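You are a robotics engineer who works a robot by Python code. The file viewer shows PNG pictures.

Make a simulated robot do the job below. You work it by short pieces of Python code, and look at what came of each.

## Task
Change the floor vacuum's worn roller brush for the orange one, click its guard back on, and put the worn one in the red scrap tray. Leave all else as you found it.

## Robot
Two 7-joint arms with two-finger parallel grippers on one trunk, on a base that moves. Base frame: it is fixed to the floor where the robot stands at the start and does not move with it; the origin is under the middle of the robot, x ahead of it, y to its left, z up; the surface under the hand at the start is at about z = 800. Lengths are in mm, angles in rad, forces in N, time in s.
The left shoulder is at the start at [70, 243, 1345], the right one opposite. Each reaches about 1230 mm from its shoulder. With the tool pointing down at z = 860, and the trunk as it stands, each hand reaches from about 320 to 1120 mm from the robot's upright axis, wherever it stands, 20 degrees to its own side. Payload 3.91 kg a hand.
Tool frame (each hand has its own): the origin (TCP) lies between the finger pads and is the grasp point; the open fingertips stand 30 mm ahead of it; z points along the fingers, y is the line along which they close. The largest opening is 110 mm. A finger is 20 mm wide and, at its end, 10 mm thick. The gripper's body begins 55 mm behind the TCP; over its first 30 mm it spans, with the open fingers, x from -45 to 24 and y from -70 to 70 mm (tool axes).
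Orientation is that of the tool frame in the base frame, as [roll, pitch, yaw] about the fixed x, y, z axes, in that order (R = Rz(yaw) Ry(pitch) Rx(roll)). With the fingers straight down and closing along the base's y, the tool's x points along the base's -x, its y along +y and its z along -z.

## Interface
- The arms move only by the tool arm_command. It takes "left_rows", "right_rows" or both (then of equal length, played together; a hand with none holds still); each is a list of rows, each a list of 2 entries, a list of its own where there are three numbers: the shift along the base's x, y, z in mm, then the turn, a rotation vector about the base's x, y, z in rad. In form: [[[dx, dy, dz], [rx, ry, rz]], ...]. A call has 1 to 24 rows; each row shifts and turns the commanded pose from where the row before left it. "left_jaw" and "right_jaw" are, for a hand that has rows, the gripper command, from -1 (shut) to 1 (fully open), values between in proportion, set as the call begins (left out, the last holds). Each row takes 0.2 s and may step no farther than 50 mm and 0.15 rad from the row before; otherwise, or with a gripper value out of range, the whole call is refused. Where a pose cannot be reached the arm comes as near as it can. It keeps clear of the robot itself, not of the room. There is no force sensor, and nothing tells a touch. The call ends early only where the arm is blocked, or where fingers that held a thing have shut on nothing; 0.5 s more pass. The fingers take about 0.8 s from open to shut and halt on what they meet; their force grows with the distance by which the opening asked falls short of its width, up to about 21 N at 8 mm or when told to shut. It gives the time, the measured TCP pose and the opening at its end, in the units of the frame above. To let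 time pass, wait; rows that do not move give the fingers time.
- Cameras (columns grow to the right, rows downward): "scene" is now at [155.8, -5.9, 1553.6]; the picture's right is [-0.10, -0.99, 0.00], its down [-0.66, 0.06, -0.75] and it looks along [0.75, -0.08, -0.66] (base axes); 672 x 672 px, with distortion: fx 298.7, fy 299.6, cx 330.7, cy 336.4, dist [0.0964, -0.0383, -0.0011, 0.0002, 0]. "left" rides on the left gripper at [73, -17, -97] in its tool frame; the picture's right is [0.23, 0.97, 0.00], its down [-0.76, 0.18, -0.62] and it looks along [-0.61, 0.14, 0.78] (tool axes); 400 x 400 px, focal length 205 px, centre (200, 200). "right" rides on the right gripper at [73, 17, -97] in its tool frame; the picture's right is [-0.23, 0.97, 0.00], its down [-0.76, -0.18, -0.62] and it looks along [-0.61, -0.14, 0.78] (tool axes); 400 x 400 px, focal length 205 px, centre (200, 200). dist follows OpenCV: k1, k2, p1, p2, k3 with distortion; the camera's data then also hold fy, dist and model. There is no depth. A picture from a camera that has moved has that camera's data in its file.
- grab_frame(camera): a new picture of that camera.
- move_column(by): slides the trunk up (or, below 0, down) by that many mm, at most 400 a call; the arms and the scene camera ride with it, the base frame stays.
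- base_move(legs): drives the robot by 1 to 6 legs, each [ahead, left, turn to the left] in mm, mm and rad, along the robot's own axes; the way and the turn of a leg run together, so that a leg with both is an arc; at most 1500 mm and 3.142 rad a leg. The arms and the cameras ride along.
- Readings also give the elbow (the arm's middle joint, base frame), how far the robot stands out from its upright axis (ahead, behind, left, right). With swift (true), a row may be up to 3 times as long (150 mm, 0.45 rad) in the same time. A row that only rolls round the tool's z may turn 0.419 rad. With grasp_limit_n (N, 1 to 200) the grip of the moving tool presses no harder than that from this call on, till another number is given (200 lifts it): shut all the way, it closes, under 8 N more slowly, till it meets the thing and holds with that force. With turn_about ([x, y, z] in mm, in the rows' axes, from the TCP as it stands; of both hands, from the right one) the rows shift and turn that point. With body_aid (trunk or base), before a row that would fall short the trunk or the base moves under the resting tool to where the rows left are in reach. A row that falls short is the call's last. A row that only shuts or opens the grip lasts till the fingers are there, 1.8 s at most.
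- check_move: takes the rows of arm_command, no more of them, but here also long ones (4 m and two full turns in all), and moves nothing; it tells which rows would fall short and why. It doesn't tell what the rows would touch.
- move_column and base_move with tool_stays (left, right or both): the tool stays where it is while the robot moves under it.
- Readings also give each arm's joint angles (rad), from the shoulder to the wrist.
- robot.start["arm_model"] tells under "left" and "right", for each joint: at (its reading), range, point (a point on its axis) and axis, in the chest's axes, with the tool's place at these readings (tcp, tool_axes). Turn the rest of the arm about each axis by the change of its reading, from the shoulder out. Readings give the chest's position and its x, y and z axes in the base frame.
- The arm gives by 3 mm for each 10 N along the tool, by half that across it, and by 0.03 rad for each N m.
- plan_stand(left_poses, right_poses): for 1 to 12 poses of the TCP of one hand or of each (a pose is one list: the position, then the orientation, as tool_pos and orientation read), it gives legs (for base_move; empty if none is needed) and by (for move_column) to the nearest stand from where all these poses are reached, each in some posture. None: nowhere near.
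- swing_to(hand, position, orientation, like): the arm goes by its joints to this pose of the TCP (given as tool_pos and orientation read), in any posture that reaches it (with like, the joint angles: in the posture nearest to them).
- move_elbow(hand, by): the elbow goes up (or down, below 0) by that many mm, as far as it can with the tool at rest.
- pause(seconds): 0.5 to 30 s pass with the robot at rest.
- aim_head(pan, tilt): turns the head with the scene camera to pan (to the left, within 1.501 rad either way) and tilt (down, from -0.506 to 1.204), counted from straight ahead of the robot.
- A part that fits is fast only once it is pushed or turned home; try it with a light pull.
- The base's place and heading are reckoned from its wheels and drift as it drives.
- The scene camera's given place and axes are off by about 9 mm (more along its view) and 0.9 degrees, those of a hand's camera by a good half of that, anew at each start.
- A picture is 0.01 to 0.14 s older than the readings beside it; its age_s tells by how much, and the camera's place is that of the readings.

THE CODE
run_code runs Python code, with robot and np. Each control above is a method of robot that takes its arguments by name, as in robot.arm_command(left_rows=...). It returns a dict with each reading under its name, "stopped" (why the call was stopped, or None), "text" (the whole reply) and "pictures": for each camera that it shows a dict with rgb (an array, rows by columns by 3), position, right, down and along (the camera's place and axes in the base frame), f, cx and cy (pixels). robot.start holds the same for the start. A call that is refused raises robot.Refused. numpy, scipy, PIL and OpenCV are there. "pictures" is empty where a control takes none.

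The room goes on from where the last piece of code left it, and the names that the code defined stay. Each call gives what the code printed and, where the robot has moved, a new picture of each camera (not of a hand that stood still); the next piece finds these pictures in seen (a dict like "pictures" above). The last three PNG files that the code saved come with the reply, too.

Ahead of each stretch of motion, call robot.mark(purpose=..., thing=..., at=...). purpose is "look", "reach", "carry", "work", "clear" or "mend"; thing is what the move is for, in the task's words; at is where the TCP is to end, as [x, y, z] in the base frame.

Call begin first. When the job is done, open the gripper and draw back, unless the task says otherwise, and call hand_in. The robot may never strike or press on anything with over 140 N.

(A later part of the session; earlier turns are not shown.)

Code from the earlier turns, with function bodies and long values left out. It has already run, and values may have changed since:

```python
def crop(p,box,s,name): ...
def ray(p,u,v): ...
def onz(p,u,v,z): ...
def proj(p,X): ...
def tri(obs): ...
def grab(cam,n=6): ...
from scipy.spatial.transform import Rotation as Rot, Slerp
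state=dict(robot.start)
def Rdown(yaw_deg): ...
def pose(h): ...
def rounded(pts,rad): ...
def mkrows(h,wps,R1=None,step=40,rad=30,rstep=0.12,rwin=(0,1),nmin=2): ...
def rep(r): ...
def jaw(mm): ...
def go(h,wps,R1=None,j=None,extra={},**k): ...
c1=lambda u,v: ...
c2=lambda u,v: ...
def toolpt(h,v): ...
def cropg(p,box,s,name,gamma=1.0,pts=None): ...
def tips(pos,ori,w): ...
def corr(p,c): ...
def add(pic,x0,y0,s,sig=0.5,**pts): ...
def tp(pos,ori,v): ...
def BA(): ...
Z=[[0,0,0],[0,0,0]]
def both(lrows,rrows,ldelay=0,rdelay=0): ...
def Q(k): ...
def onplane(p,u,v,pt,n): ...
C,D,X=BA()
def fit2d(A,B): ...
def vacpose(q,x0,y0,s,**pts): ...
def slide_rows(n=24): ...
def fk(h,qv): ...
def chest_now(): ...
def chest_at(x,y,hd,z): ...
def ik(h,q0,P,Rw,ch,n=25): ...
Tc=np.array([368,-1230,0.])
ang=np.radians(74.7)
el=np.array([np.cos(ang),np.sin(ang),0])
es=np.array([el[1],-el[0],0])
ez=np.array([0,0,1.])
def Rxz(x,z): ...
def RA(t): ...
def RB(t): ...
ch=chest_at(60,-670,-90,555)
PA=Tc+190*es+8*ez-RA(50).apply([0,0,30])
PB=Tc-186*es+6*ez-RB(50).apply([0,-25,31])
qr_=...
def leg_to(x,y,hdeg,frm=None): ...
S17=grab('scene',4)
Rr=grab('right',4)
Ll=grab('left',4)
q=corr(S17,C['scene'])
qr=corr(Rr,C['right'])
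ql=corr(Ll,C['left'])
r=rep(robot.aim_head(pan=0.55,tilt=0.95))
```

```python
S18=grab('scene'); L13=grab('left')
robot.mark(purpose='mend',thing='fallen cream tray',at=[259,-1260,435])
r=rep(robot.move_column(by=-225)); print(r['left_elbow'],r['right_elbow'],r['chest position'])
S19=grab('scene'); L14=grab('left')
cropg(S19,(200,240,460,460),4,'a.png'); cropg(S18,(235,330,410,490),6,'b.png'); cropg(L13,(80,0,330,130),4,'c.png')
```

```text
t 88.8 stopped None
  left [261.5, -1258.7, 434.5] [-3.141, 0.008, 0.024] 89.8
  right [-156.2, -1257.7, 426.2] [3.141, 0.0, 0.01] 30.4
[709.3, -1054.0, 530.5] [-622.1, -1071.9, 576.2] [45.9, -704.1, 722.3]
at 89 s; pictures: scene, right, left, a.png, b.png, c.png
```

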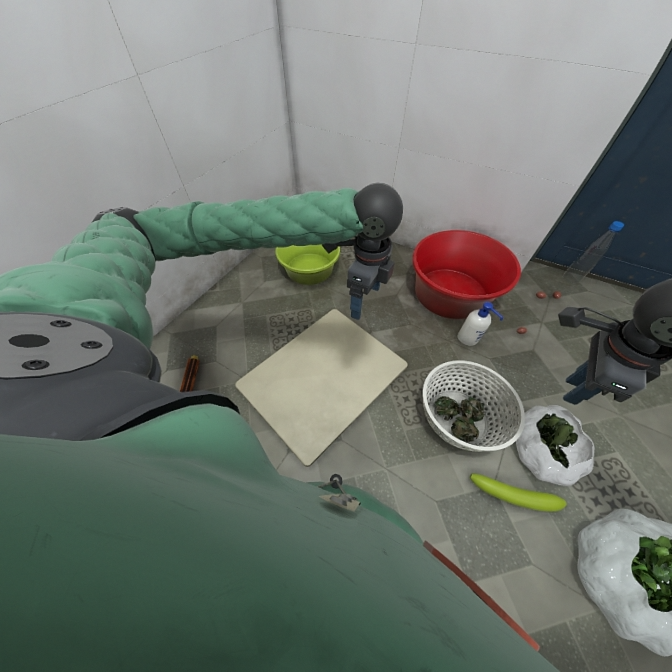

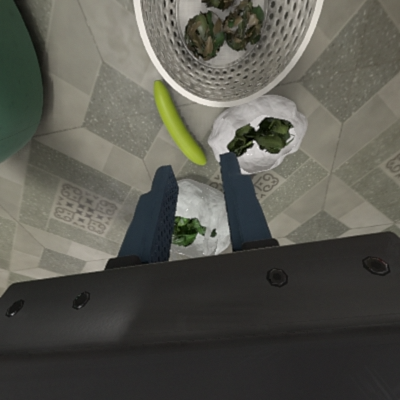

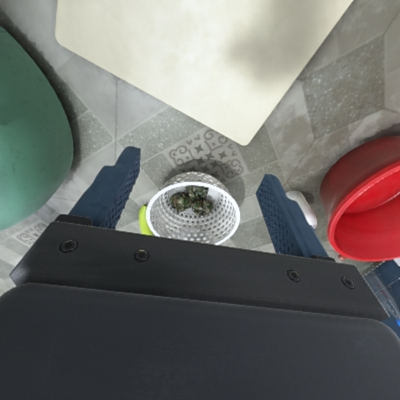

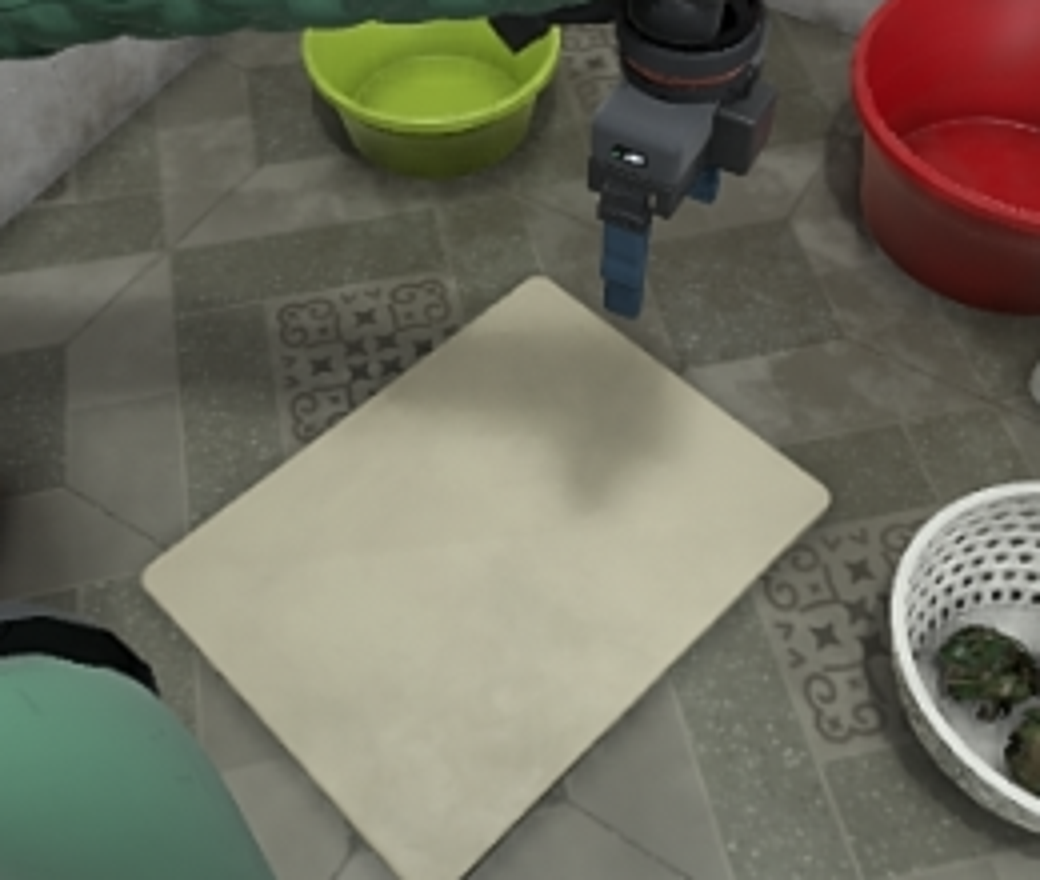

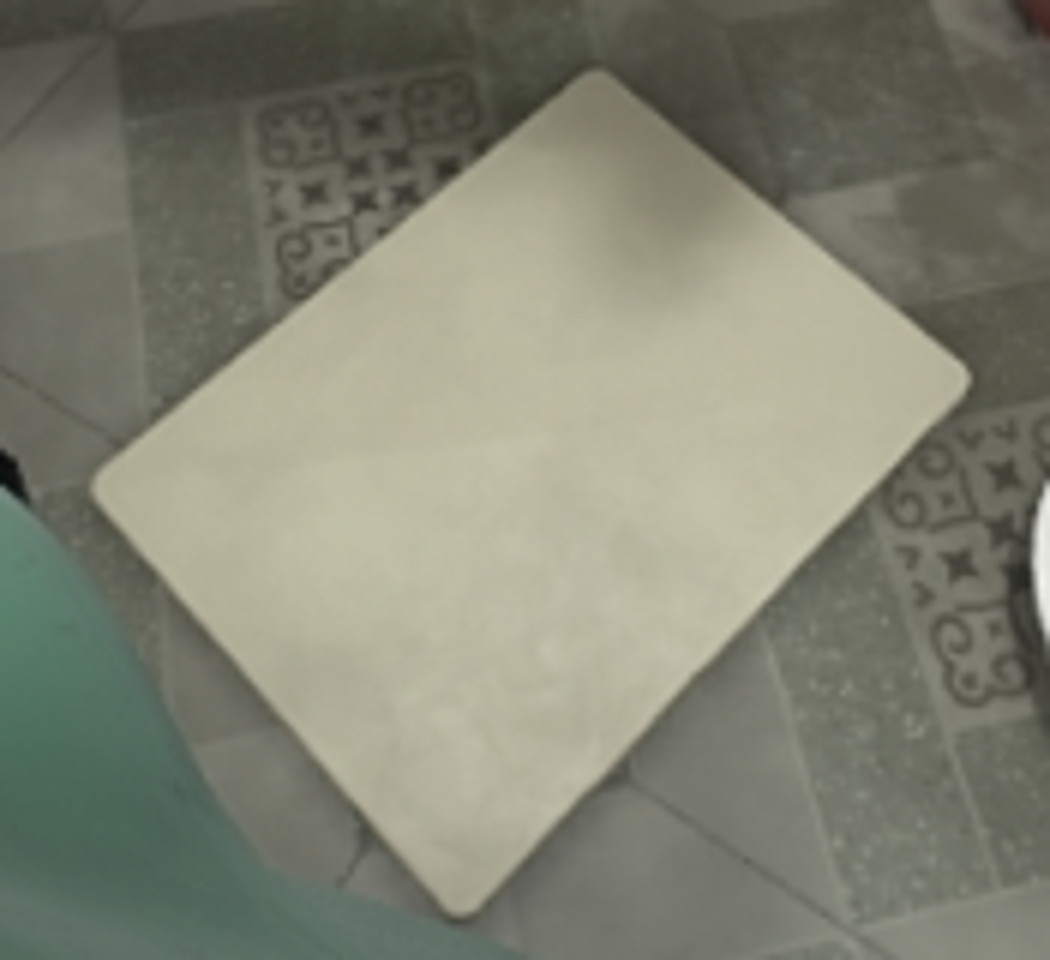

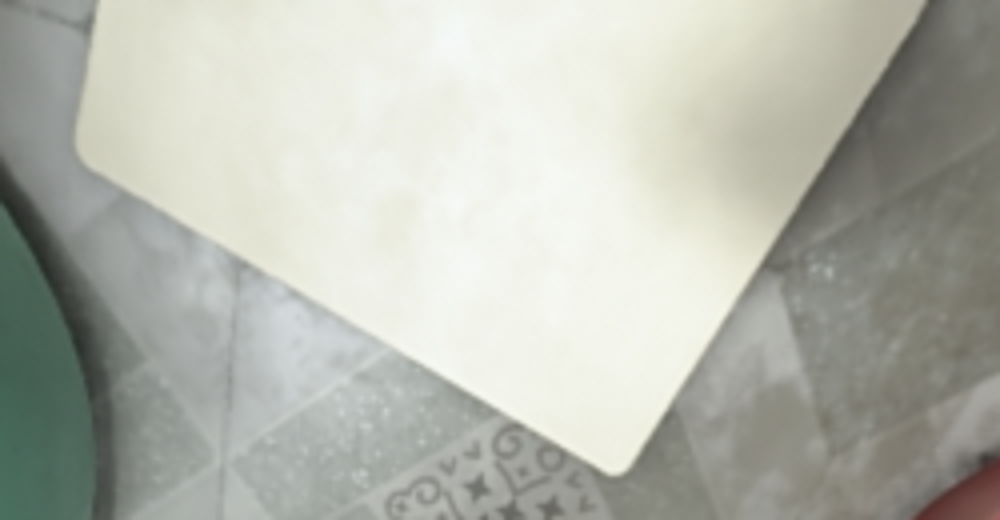

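```python
q=corr(S19,C['scene']); K1=np.array([onz(q,200+u/4,240+v/4,11) for u,v in [(136,576),(540,268),(838,498),(426,906)]]); print(K1)
q=corr(S18,C['scene']); K2=np.array([onz(q,235+u/6,330+v/6,11) for u,v in [(84,484),(597,60),(980,378),(460,928)]]); print(K2)
q=corr(L13,C['left']); print([onz(q,80+u/4,v/4,11) for u,v in [(73,160),(623,485)]])
q=corr(L14,C['left']); print([onz(q,u,v,11) for u,v in [(54,42),(245,149)]])
K=(K1+K2)/2; Tc=K.mean(0)*[1,1,0]; v=(K[0]-K[1]+K[3]-K[2])/2; w=(K[0]-K[3]+K[1]-K[2])/2; print(Tc,np.linalg.norm(v),np.linalg.norm(w),np.degrees(np.arctan2(v[1],v[0])),np.degrees(np.arctan2(w[1],w[0])))
el=v/np.linalg.norm(v); es=np.array([el[1],-el[0],0])
def frows(h,fun,n,ease=0.2,start=None):
    p0,R0_=start or pose(h); t=(np.arange(n)+.5)/n; w=np.minimum(1,np.minimum(t,1-t)/ease); f=np.cumsum(w)/w.sum(); rows=[]
    for s in f:
        p,R=fun(s); rows.append([(np.array(p)-p0).tolist(),(R*R0_.inv()).as_rotvec().tolist()]); p0,R0_=np.array(p),R
    return rows
def sl(Ra,Rb,s): return Rot.from_rotvec((Rb*Ra.inv()).as_rotvec()*s)*Ra
def lim(rows): return max(np.linalg.norm(r[0]) for r in rows).round(1),max(np.linalg.norm(r[1]) for r in rows).round(3)
pl,Rl=pose('left'); pr,Rr_=pose('right')
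PA=Tc+205*es+60*ez-RA(50).apply([0,0,31]); PB=Tc-205*es+70*ez-RB(50).apply([0,20,31])
print(np.degrees((RA(0)*Rl.inv()).as_rotvec()),np.degrees((RB(0)*Rr_.inv()).as_rotvec()))
def fA(s): return pl+(PA-pl)*[s,s,s**1.6], Rot.from_rotvec((RA(50)*RA(0).inv()).as_rotvec()*s)*sl(Rl,RA(0),s)
def fB(s): return pr+(PB-pr)*[s**.8,s**.8,s**1.8], Rot.from_rotvec((RB(50)*RB(0).inv()).as_rotvec()*s)*sl(Rr_,RB(0),s)
rl=frows('left',fA,24,0.12); rr=frows('right',fB,24,0.12); print(lim(rl),lim(rr)); print(robot.check_move(left_rows=rl,right_rows=rr)['text'])
def arcB(phi,rad=372,t=None):
    t=50*(1-phi/90) if t is None else t; f=np.radians(phi)
    return Tc+186*es-rad*np.cos(f)*es+rad*np.sin(f)*ez+6*(np.cos(f)*ez+np.sin(f)*es)-RB(t).apply([0,20,31]),RB(t)
r2=frows('right',fB,8)+frows('right',lambda s:arcB(88*s),12,0.01,start=fB(1)); l2=frows('left',fA,8)+[Z]*12
print(robot.check_move(left_rows=l2,right_rows=r2)['text'])
```

```text
[[  608.1 -1046.6    11. ]
 [  490.4 -1511.5    11. ]
 [  133.1 -1413.6    11. ]
 [  257.3  -956.5    11. ]]
[[  608.6 -1046.4    11. ]
 [  490.6 -1509.6    11. ]
 [  133.1 -1414.4    11. ]
 [  253.7  -954.1    11. ]]
[array([ 253.5, -951.7,   11. ]), array([  135.4, -1416.2,    11. ])]
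[array([ 251.6, -951.9,   11. ]), array([  130.5, -1415.1,    11. ])]
[  371.8 -1231.6     0. ] 476.74727885000686 367.33525870847234 75.40216664444273 -14.804412331185855
[  0.7  -0.1 164. ] [   0.    -0.  -105.2]
(np.float64(29.8), np.float64(0.142)) (np.float64(28.2), np.float64(0.096))
every row is in reach
right hand would fall short: row 20 (row 20: the arm would meet the robot's body; short by 36.0 mm and 0.052 rad; no clear posture reaches the last pose from here; it does with the base -71.0 mm ahead and 71.0 to the left and the trunk moved by -150.0; with body_aid the robot looks for a place from which the rows are in reach)
at 89 s; pictures: scene
```

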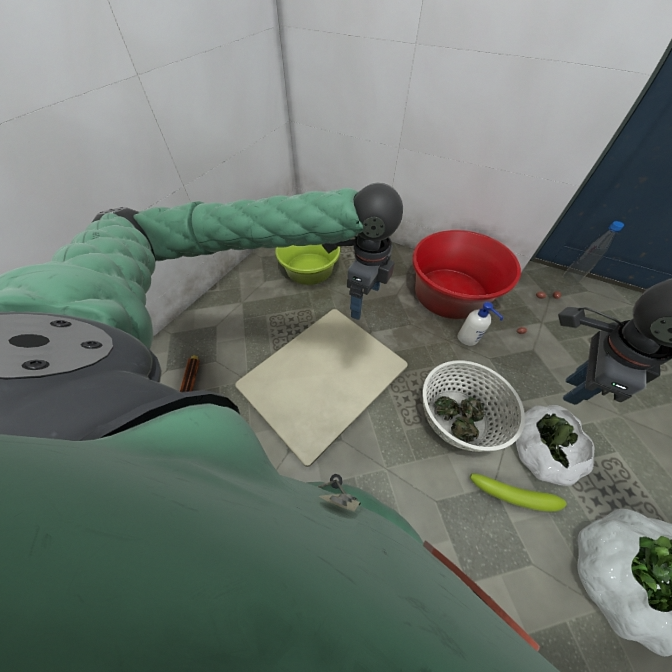

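```python
Wd=368
def arcB(phi,rad=Wd,t=None):
    t=50-38*phi/78 if t is None else t; f=np.radians(phi)
    return Tc+Wd/2*es-rad*np.cos(f)*es+rad*np.sin(f)*ez+6*(np.cos(f)*ez+np.sin(f)*es)-RB(t).apply([0,20,31]),RB(t)
for ph in (78,81,84):
    r2=frows('right',fB,5)+frows('right',lambda s:arcB(ph*s),7,0.01,start=fB(1)); l2=frows('left',fA,5)+[Z]*7
    f=np.radians(ph); up=-np.cos(f)*es+np.sin(f)*ez; top=Tc+Wd/2*es+Wd*up
    RT=Rxz(el,-up); p1,R1_=fA(1); p2=top+175*el+70*up+150*es
    l3=frows('left',lambda s:(p1+(p2-p1)*s,sl(R1_,RT,s)),5,0.01,start=fA(1))+[[(-150*es).tolist(),[0,0,0]],[(-65*up).tolist(),[0,0,0]]]
    print(ph,robot.check_move(left_rows=l2+l3,right_rows=r2+[Z]*7)['text'])
```

```text
78 left hand would fall short: row 18, 19 (row 18: joint 4 at its end (1 is at the shoulder); short by 36.0 mm and 0.0 rad; another posture of the arm reaches the last pose; with body_aid the robot looks for a place from which the rows are in reach)
81 left hand would fall short: row 18 (row 18: joint 4 at its end (1 is at the shoulder); short by 6.0 mm and 0.0 rad; another posture of the arm reaches the last pose; with body_aid the robot looks for a place from which the rows are in reach)
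84 every row is in reach
at 89 s; pictures: scene
```

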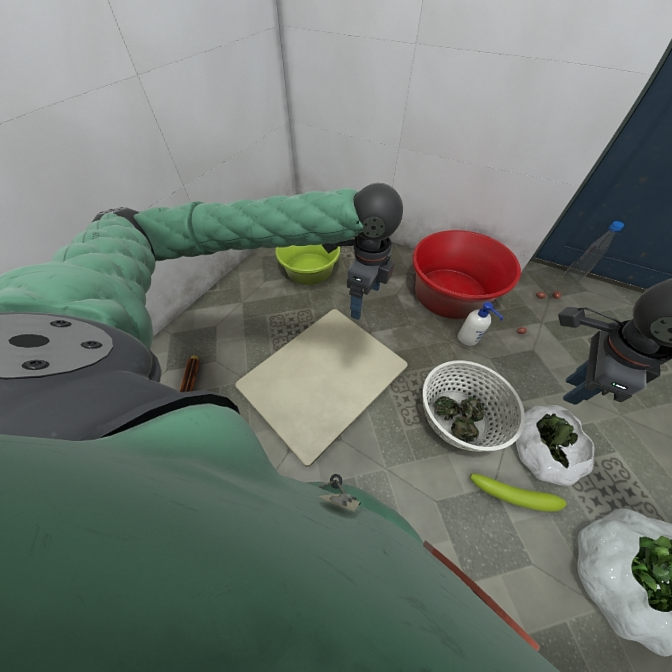

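```python
robot.mark(purpose='mend',thing='fallen cream tray',at=PB.tolist())
r=rep(robot.arm_command(left_rows=rl[:16],right_rows=rr[:16],right_jaw=jaw(40))); print(r['left_elbow'],r['right_elbow'],r['chest position'],r['left_joint angles'],r['right_joint angles'])
```

```text
t 93.2 stopped None
  left [488.7, -1280.6, 239.8] [-2.647, -0.364, 1.905] 89.8
  right [80.1, -1196.4, 261.5] [-2.621, -0.308, -1.339] 40.6
[798.1, -876.4, 563.5] [-498.1, -1021.7, 347.1] [48.8, -703.5, 721.4] [0.442, 1.272, -0.866, 1.833, 1.822, -1.168, 0.716] [0.571, 0.644, -1.18, 2.222, -2.365, 1.171, 1.009]
at 93 s; pictures: scene, right, left
```

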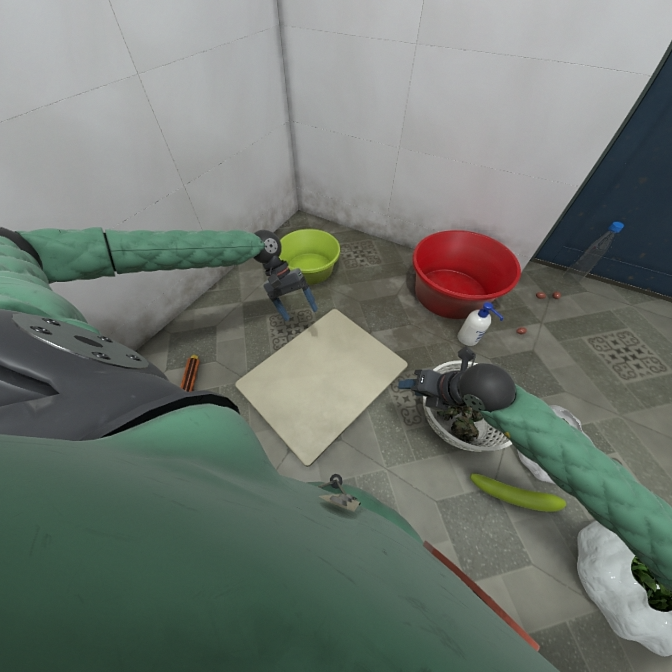

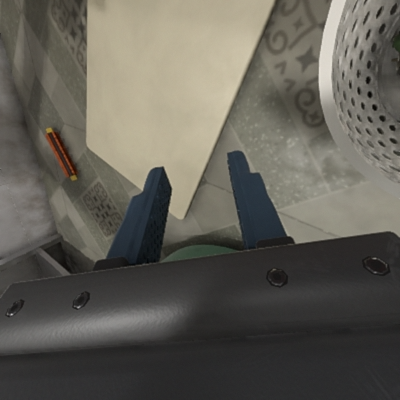

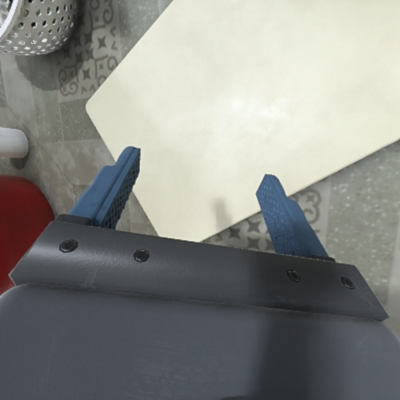

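```python
r=rep(robot.move_elbow(hand='right',by=200)); print(r['right_elbow'])
r=rep(robot.arm_command(left_rows=rl[16:],right_rows=rr[16:])); print(r['left_elbow'],r['right_elbow'],r['chest position'],r['left_joint angles'],r['right_joint angles'])
R14=grab('right'); L15=grab('left'); cropg(R14,(0,0,400,290),3,'a.png'); cropg(L15,(0,0,400,290),3,'b.png')
```

```text
t 95.4 stopped None
  left [488.5, -1280.6, 239.5] [-2.647, -0.364, 1.905] 89.8
  right [80.2, -1196.3, 261.8] [-2.619, -0.308, -1.34] 40.6
[-509.3, -1173.2, 540.3]
t 97.5 stopped None
  left [591.6, -1289.9, 78.4] [3.142, -0.882, 2.885] 89.8
  right [162.8, -1175.6, 102.6] [-2.271, 0.0, -1.828] 40.6
[752.0, -906.5, 481.8] [-460.0, -1046.0, 341.9] [48.4, -703.3, 720.3] [0.417, 1.094, -0.946, 1.285, 2.143, -1.309, 1.059] [0.641, 0.567, -1.569, 1.929, -2.672, 0.543, 1.798]
at 97 s; pictures: scene, right, left, a.png, b.png
```

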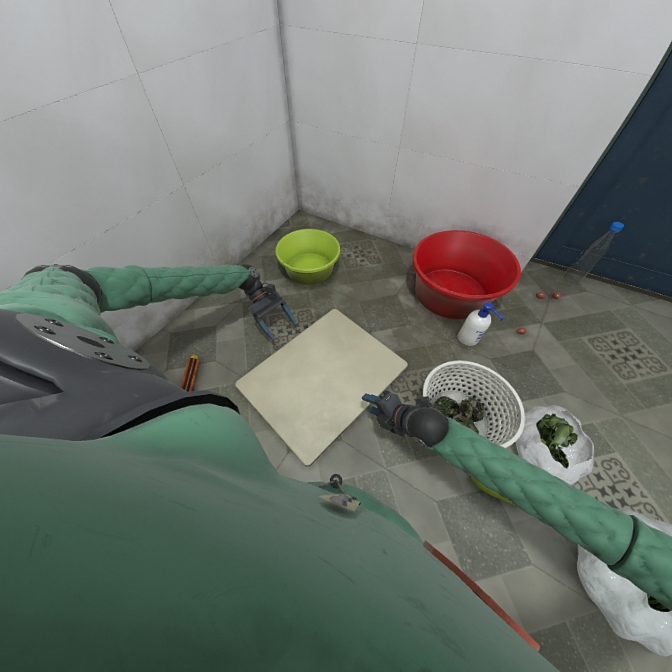

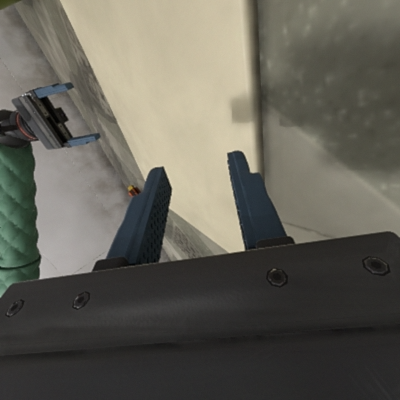

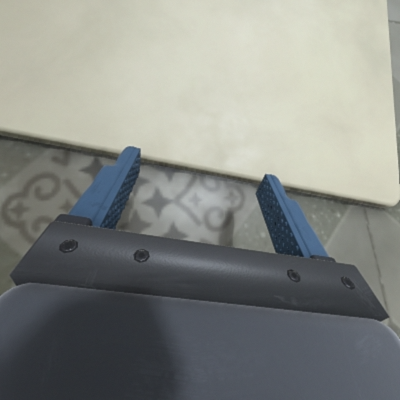

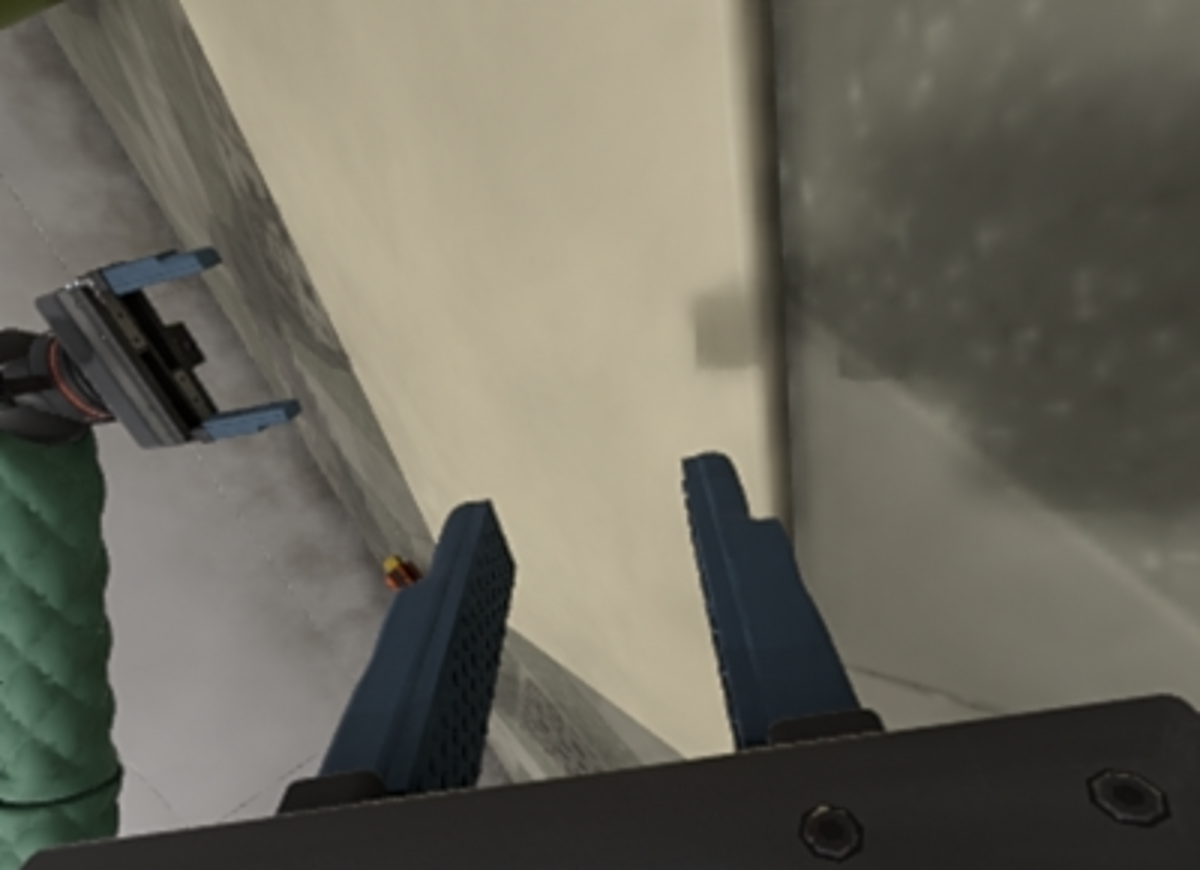

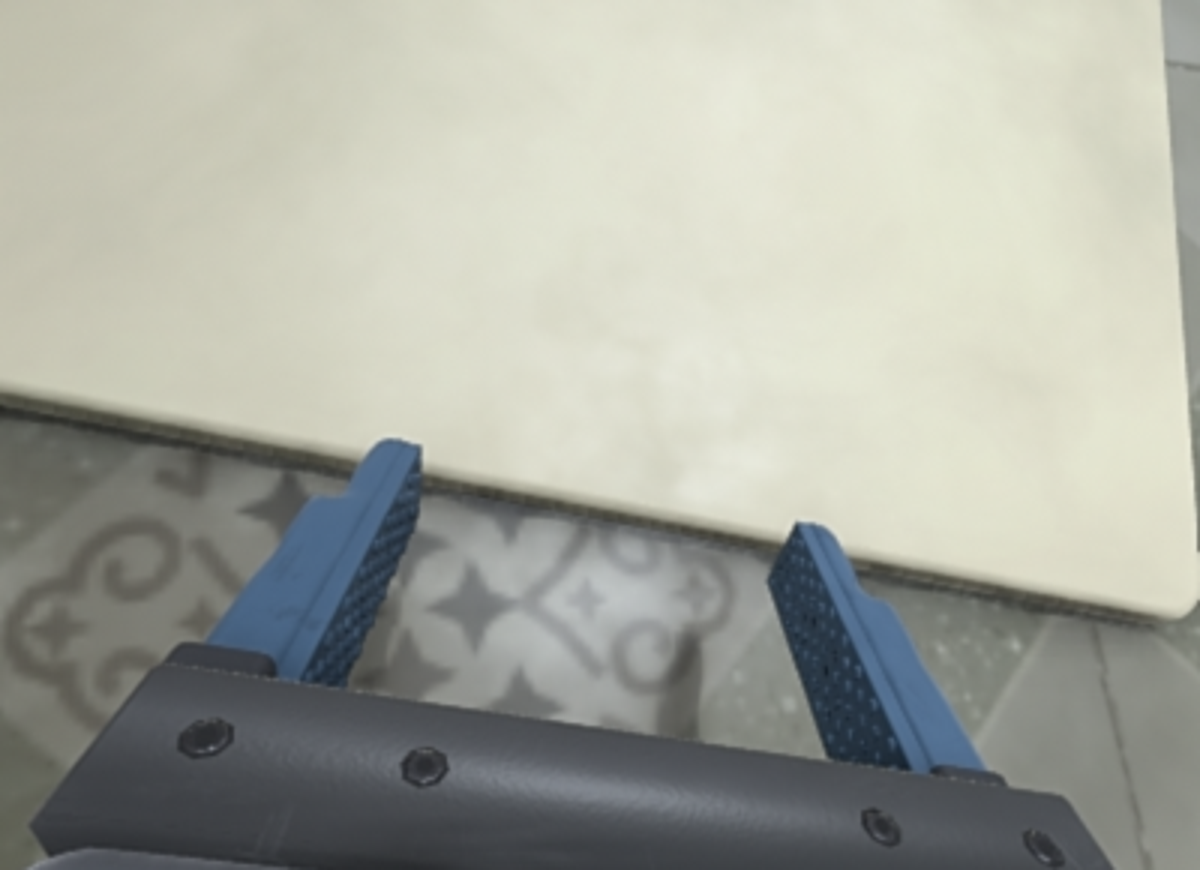

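```python
def T(P): d=np.array(P)-Tc; return np.array([d@es,d@el,d[2]])
def Wp(s,l,z): return Tc+s*es+l*el+z*ez
qr=corr(R14,C['right']); ql=corr(L15,C['left'])
print('B foot',[T(onz(qr,u/3,v/3,0)) for u,v in [(774,10),(793,520)]],'top',[T(onz(qr,u/3,v/3,11)) for u,v in [(735,10),(769,510)]])
print('A foot',[T(onz(ql,u/3,v/3,0)) for u,v in [(0,410),(600,526),(1150,627)]],'top',[T(onz(ql,u/3,v/3,11)) for u,v in [(0,390),(600,508),(1150,617)]])
print('A edge from right cam',[T(onz(qr,u/3,v/3,11)) for u,v in [(178,0),(430,530)]])
def tipA(): return T(toolpt('left',[-9.5,0,31.5]))
def tipB(): return T(toolpt('right',[0,20.3,31.5]))
print(tipA(),tipB())
dA=np.array([205,0,6])-tipA(); dB=np.array([-197,0,13])-tipB()
V=lambda d: d[0]*es+d[1]*el+d[2]*ez
a=both(mkrows('left',[pose('left')[0]+V(dA)],step=12),mkrows('right',[pose('right')[0]+V(dB)],step=12))
r=rep(robot.arm_command(**a)); print(tipA(),tipB(),r['right_elbow'])
R15=grab('right'); L16=grab('left'); cropg(R15,(150,80,330,250),5,'a.png',gamma=0.7); cropg(L16,(60,60,340,260),4,'b.png')
```

```text
B foot [array([-182.3,  -76.1,    0. ]), array([-182.2,   53.2,    0. ])] top [array([-181. ,  -77.6,   11. ]), array([-181.4,   43.3,   11. ])]
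A foot [array([ 187.1, -183.1,    0. ]), array([186.6,   5.8,   0. ]), array([183.9, 230. ,   0. ])] top [array([ 184.9, -176.1,   11. ]), array([184.4,   3.5,  11. ]), array([184. , 216.7,  11. ])]
A edge from right cam [array([ 193.7, -163.8,   11. ]), array([187.3, 177.4,  11. ])]
[209.1  -1.   51. ] [-205.4    1.5   66.8]
t 99.4 stopped None
  left [588.4, -1288.0, 34.7] [-3.141, -0.881, 2.884] 89.8
  right [170.9, -1180.3, 50.2] [-2.278, -0.008, -1.827] 40.6
[205.5   0.    7.3] [-196.6   -1.3   14.3] [-440.1, -1029.1, 313.0]
at 99 s; pictures: scene, right, left, a.png, b.png
```

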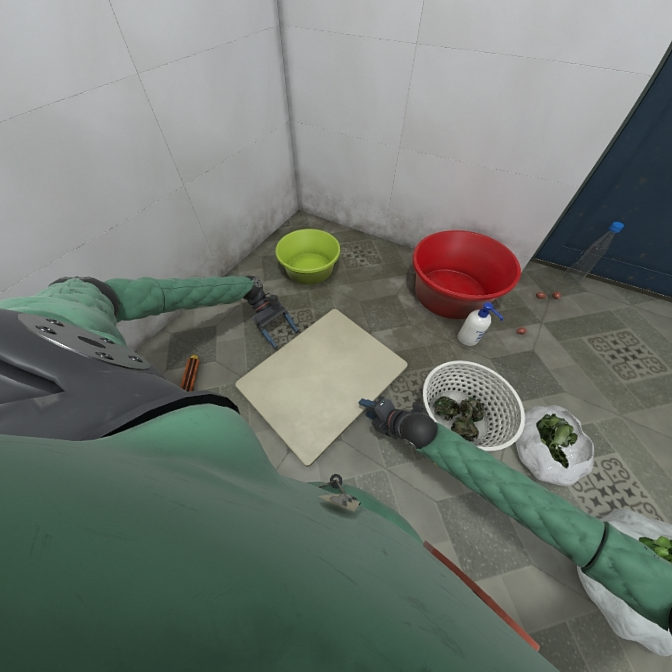

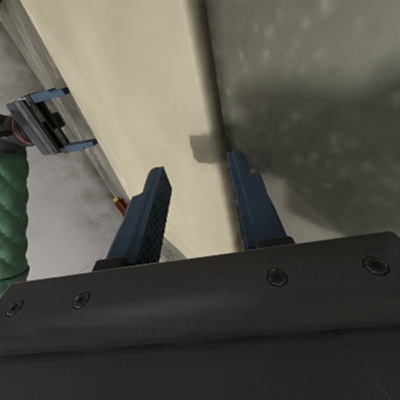

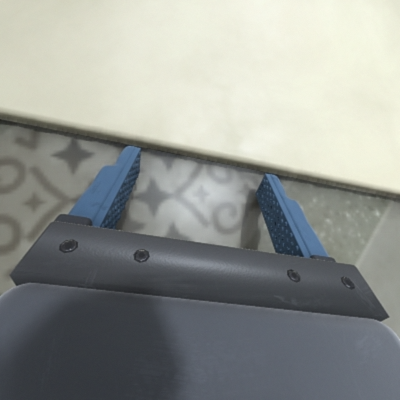

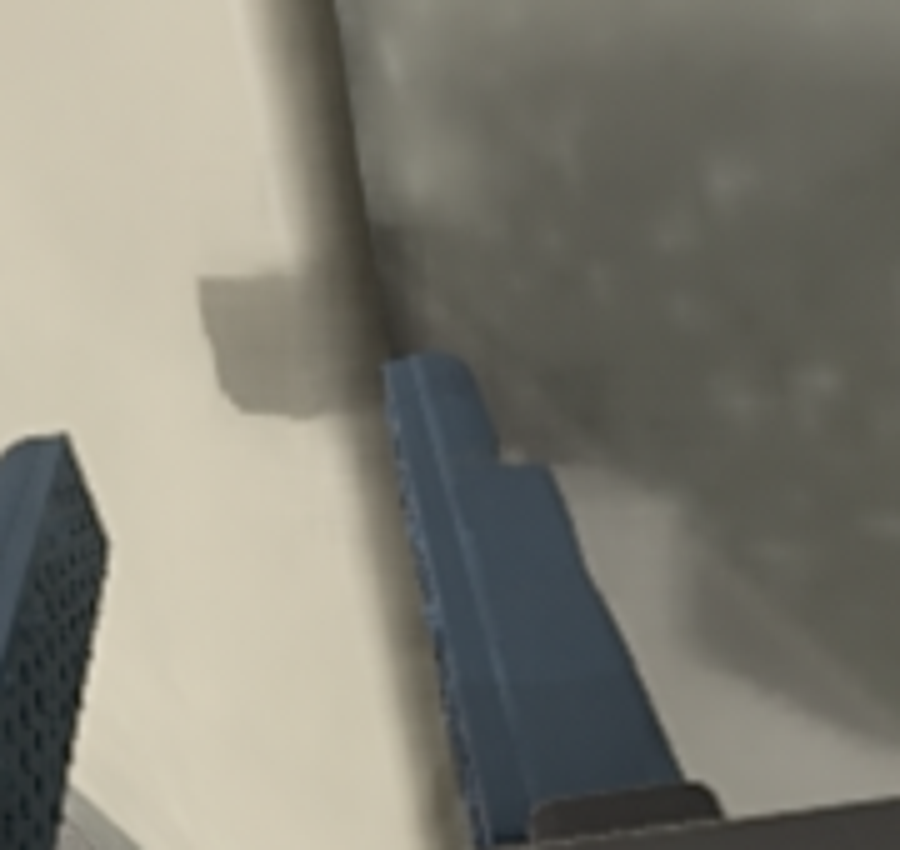

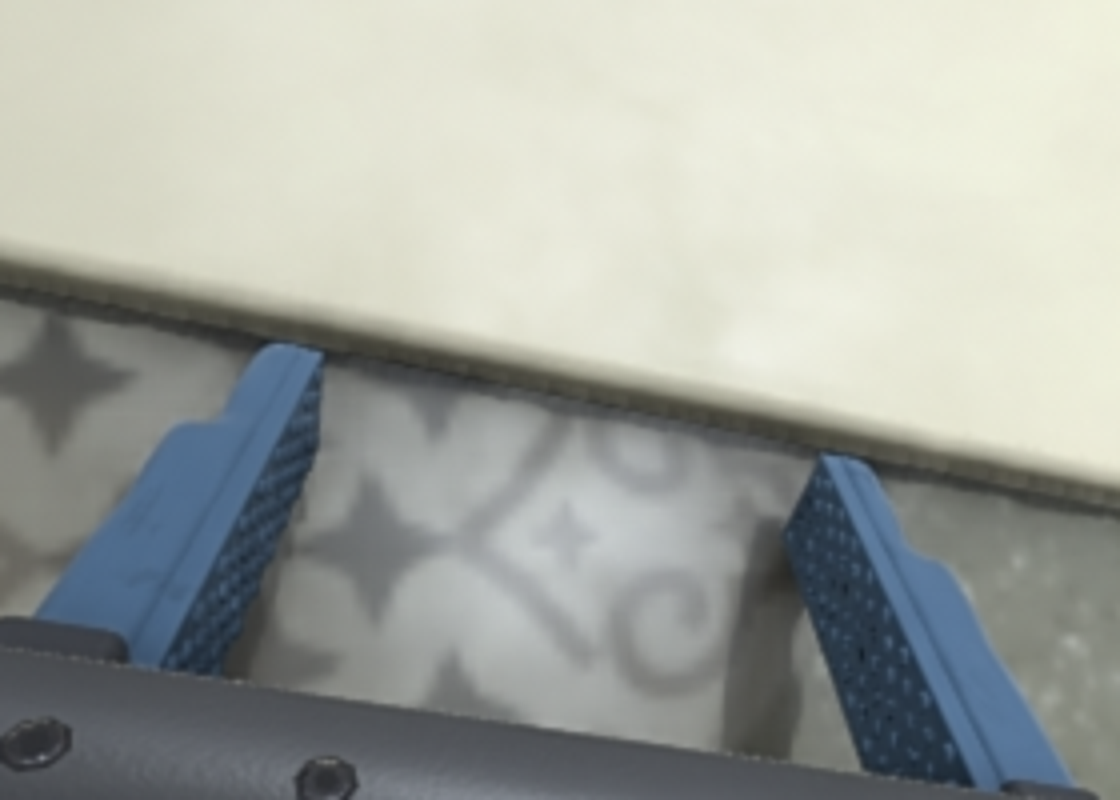

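```python
def line2(obs):
    A=[];b=[]
    for p,u,v in obs:
        o,d=ray(p,u,v); o=T(o); n=np.array([d[2],-(d@es)]); n/=np.linalg.norm(n); A.append(n); b.append(n@o[[0,2]])
    return np.linalg.lstsq(np.array(A),np.array(b),rcond=None)[0]
q15=corr(R15,C['right']); q16=corr(L16,C['left'])
print('foot',line2([(qr,786/3,330/3),(q15,150+380/5,80+300/5)]),'top',line2([(qr,756/3,330/3),(q15,150+298/5,80+250/5)]))
print('foot',line2([(ql,600/3,526/3),(q16,60+580/4,60+400/4)]),'top',line2([(ql,600/3,505/3),(q16,60+580/4,60+358/4)]))
print(T(onz(q15,150+380/5,80+300/5,0)),T(onz(q16,60+580/4,60+400/4,0)))
r=rep(robot.arm_command(left_rows=[[V([-0.7,0,-2.5]).tolist(),[0,0,0]]]*3,right_rows=[[V([1.5,0,-3]).tolist(),[0,0,0]]]*3)); print(tipA(),tipB())
R16=grab('right'); L17=grab('left'); cropg(R16,(150,80,330,250),5,'a.png',gamma=0.7); cropg(L17,(60,60,340,260),4,'b.png')
```

```text
foot [-183.    1.] top [-183.    13.4]
foot [199.3  35.8] top [196.   43.4]
[-182.    -9.8    0. ] [183.5   3.7   0. ]
t 100.4 stopped None
  left [585.9, -1287.1, 26.3] [-3.137, -0.878, 2.883] 89.8
  right [173.9, -1182.6, 42.6] [-2.274, -0.001, -1.824] 40.1
[203.    0.2  -1.1] [-193.    -2.5    6.7]
at 100 s; pictures: scene, right, left, a.png, b.png
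```

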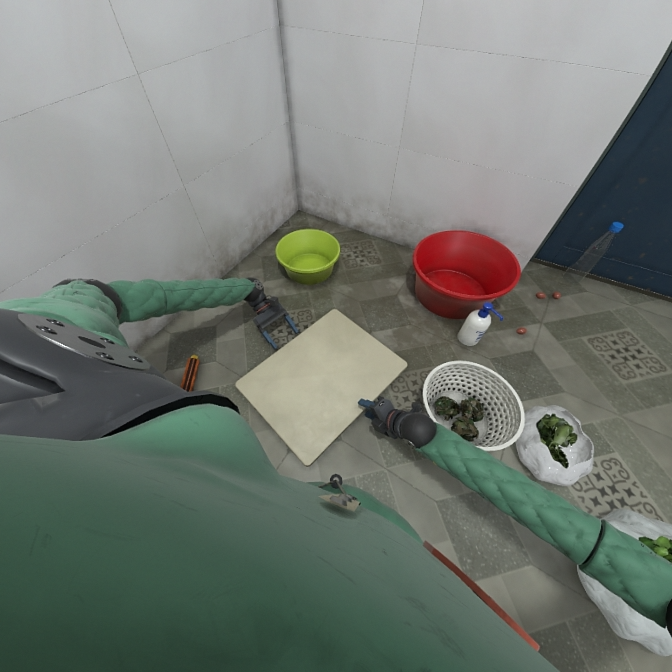

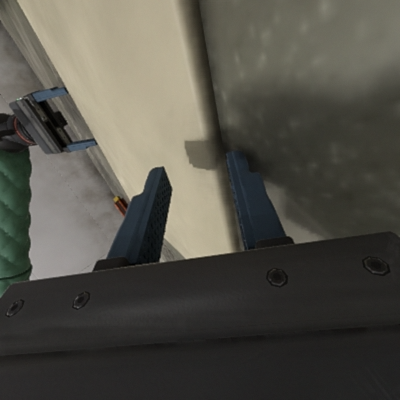

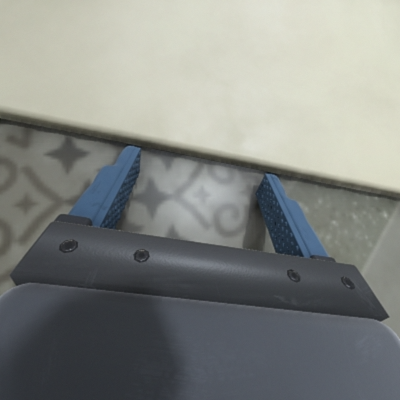

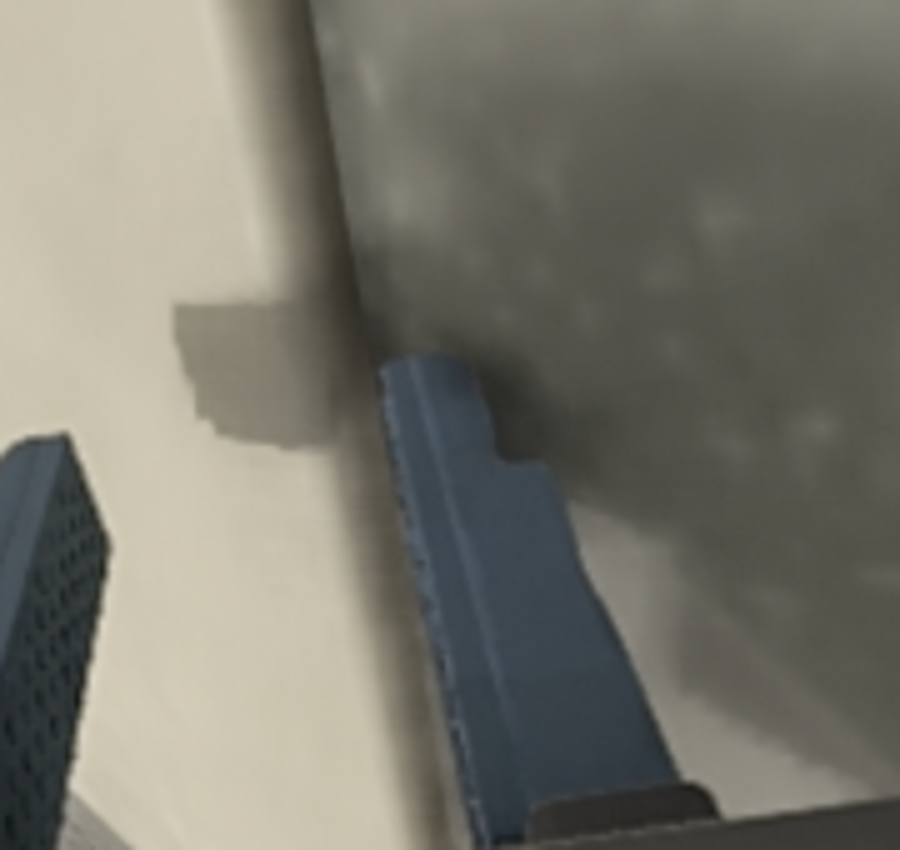

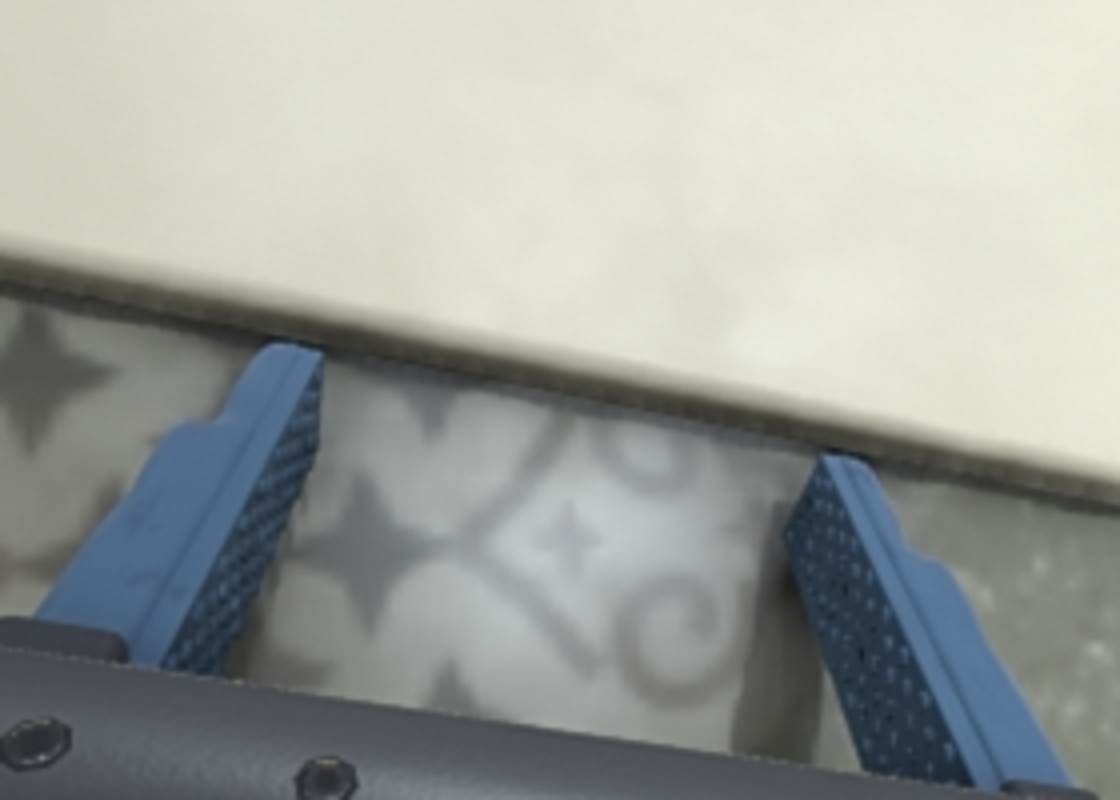

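```python
a0,b0=tipA(),tipB()
r=rep(robot.arm_command(left_rows=[[V([-2,0,-0.4]).tolist(),[0,0,0]]]*5,right_rows=[[V([d,0,0.1]).tolist(),[0,0,0]] for d in (3,5,4,3,2)])); print(tipA(),tipB(),tipA()-a0,tipB()-b0)
R17=grab('right',4); L18=grab('left',4); cropg(R17,(150,80,330,250),5,'a.png',gamma=0.7); cropg(L18,(60,60,340,260),4,'b.png')
```

```text
t 101.6 stopped None
  left [581.6, -1286.3, 25.9] [-3.141, -0.874, 2.887] 89.7
  right [187.6, -1185.4, 43.1] [-2.283, -0.001, -1.825] 41.5
[198.7  -0.1  -1.6] [-179.4   -1.8    7.1] [-4.3 -0.3 -0.5] [13.6  0.7  0.4]
at 102 s; pictures: scene, right, left, a.png, b.png
```

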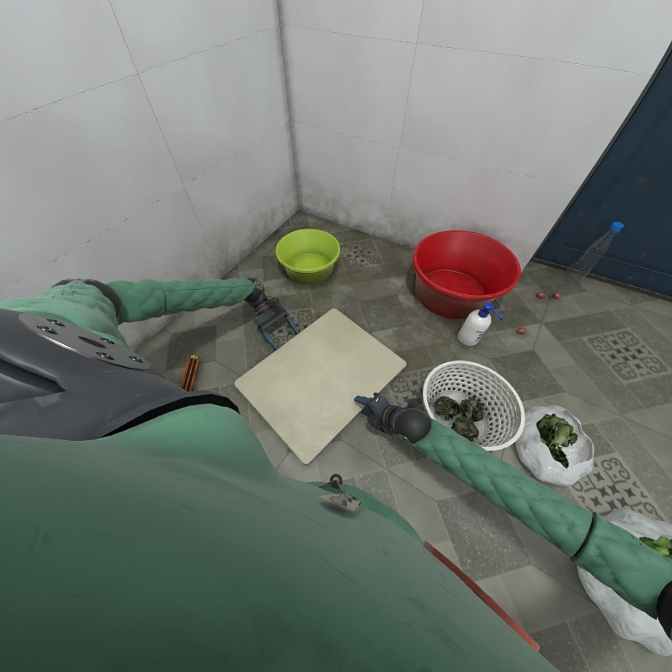

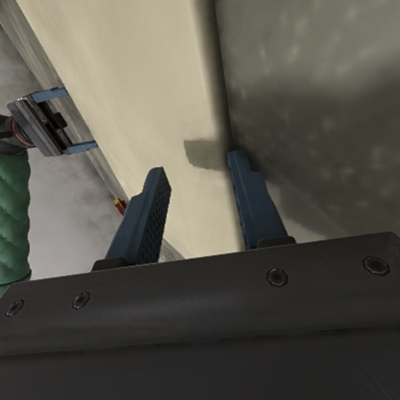

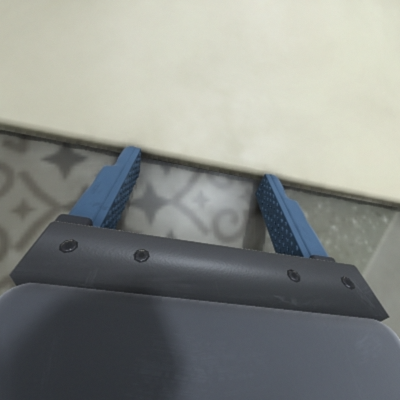

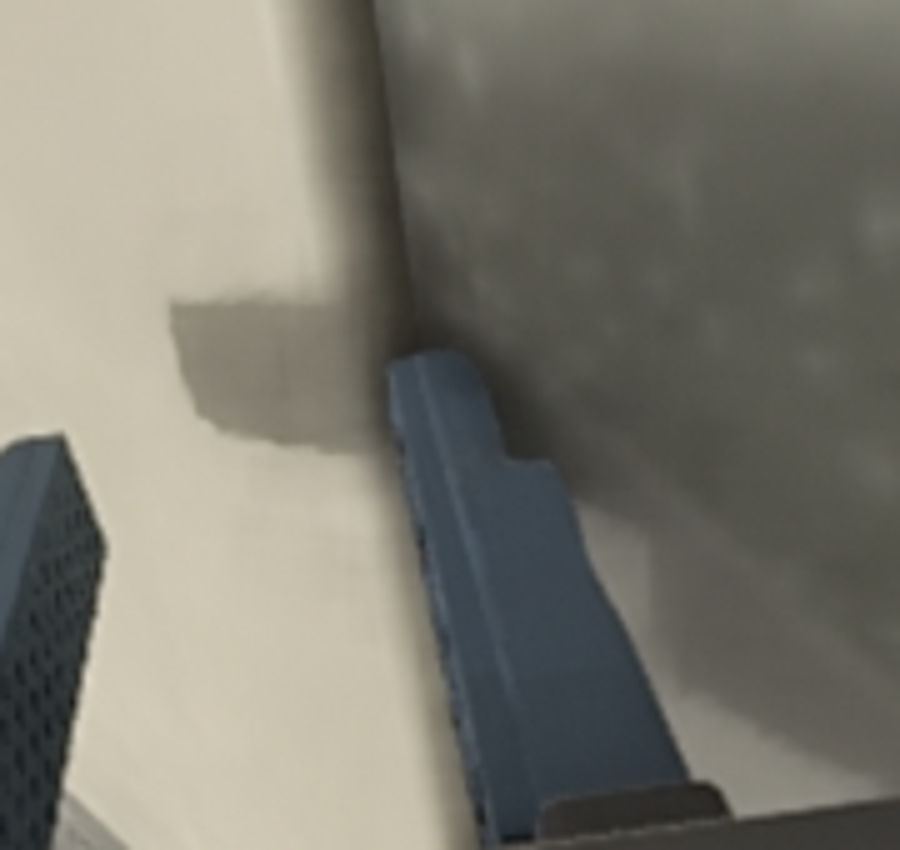

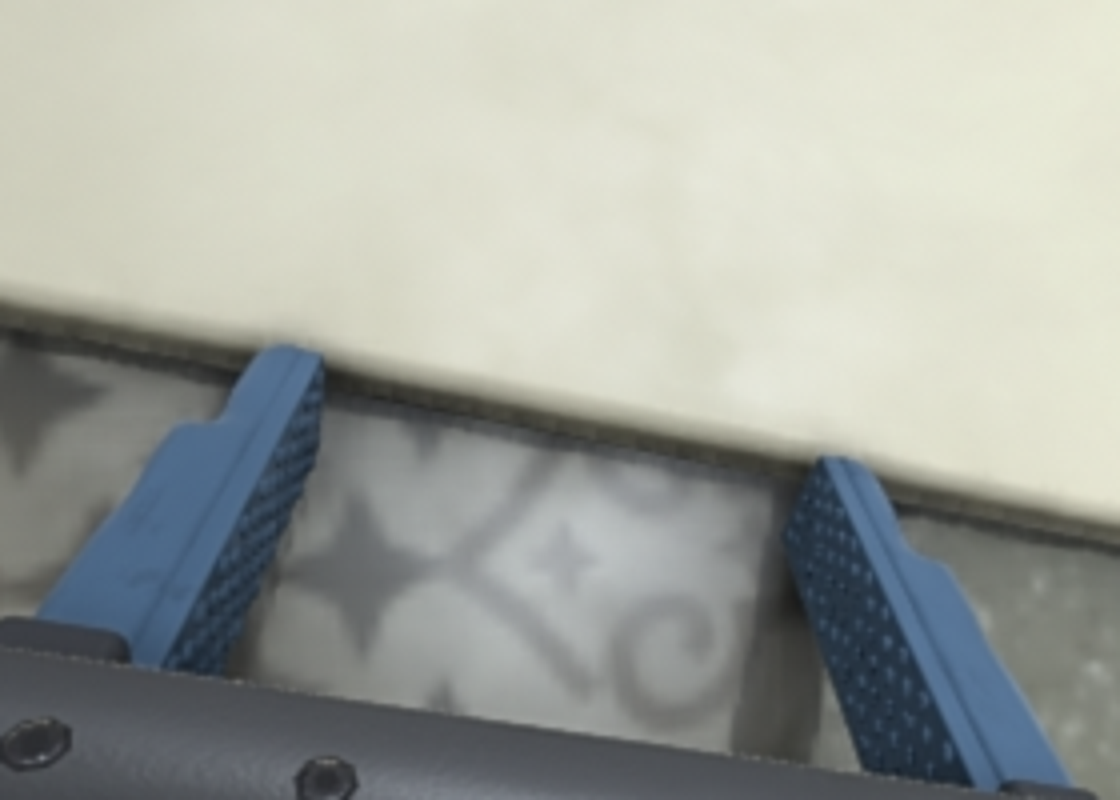

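```python
def arc(phi):
    f=np.radians(phi); t=50-42*phi/84
    s=198.7-10.1*np.cos(f) if phi<=45 else min(198.7-10.1*np.cos(f),186.4+(13.5-12*np.cos(f))/np.tan(f))
    s-=3*(1-np.cos(f)); z=12*np.cos(f)-0.5; L=364.6-1.6*np.sin(f)
    return Wp(s-L*np.cos(f)-4.5*np.sin(f),0,z+L*np.sin(f)-4.5*np.cos(f))-RB(t).apply([0,20.3,31.5]),RB(t)
def arcrows(p0,p1,n): return frows('right',lambda s:arc(p0+(p1-p0)*s),n,0.2,start=arc(p0))
print(robot.check_move(right_rows=arcrows(0,84,20))['text'])
robot.mark(purpose='mend',thing='fallen cream tray',at=arc(84)[0].tolist())
r=rep(robot.arm_command(right_rows=arcrows(0,10,8))); print(tipA(),tipB(),T(pose('right')[0])-T(arc(10)[0]))
R18=grab('right',4); cropg(R18,(100,60,330,260),4,'a.png',gamma=0.7)
```

```text
every row is in reach
t 103.6 stopped None
  left [581.7, -1286.0, 26.0] [3.141, -0.873, 2.885] 89.8
  right [196.6, -1186.4, 104.4] [-2.372, 0.003, -1.828] 42.5
[198.8   0.3  -1.5] [-173.6   -0.3   67.7] [-2.2 -0.4 -2.4]
at 104 s; pictures: scene, right, a.png
```

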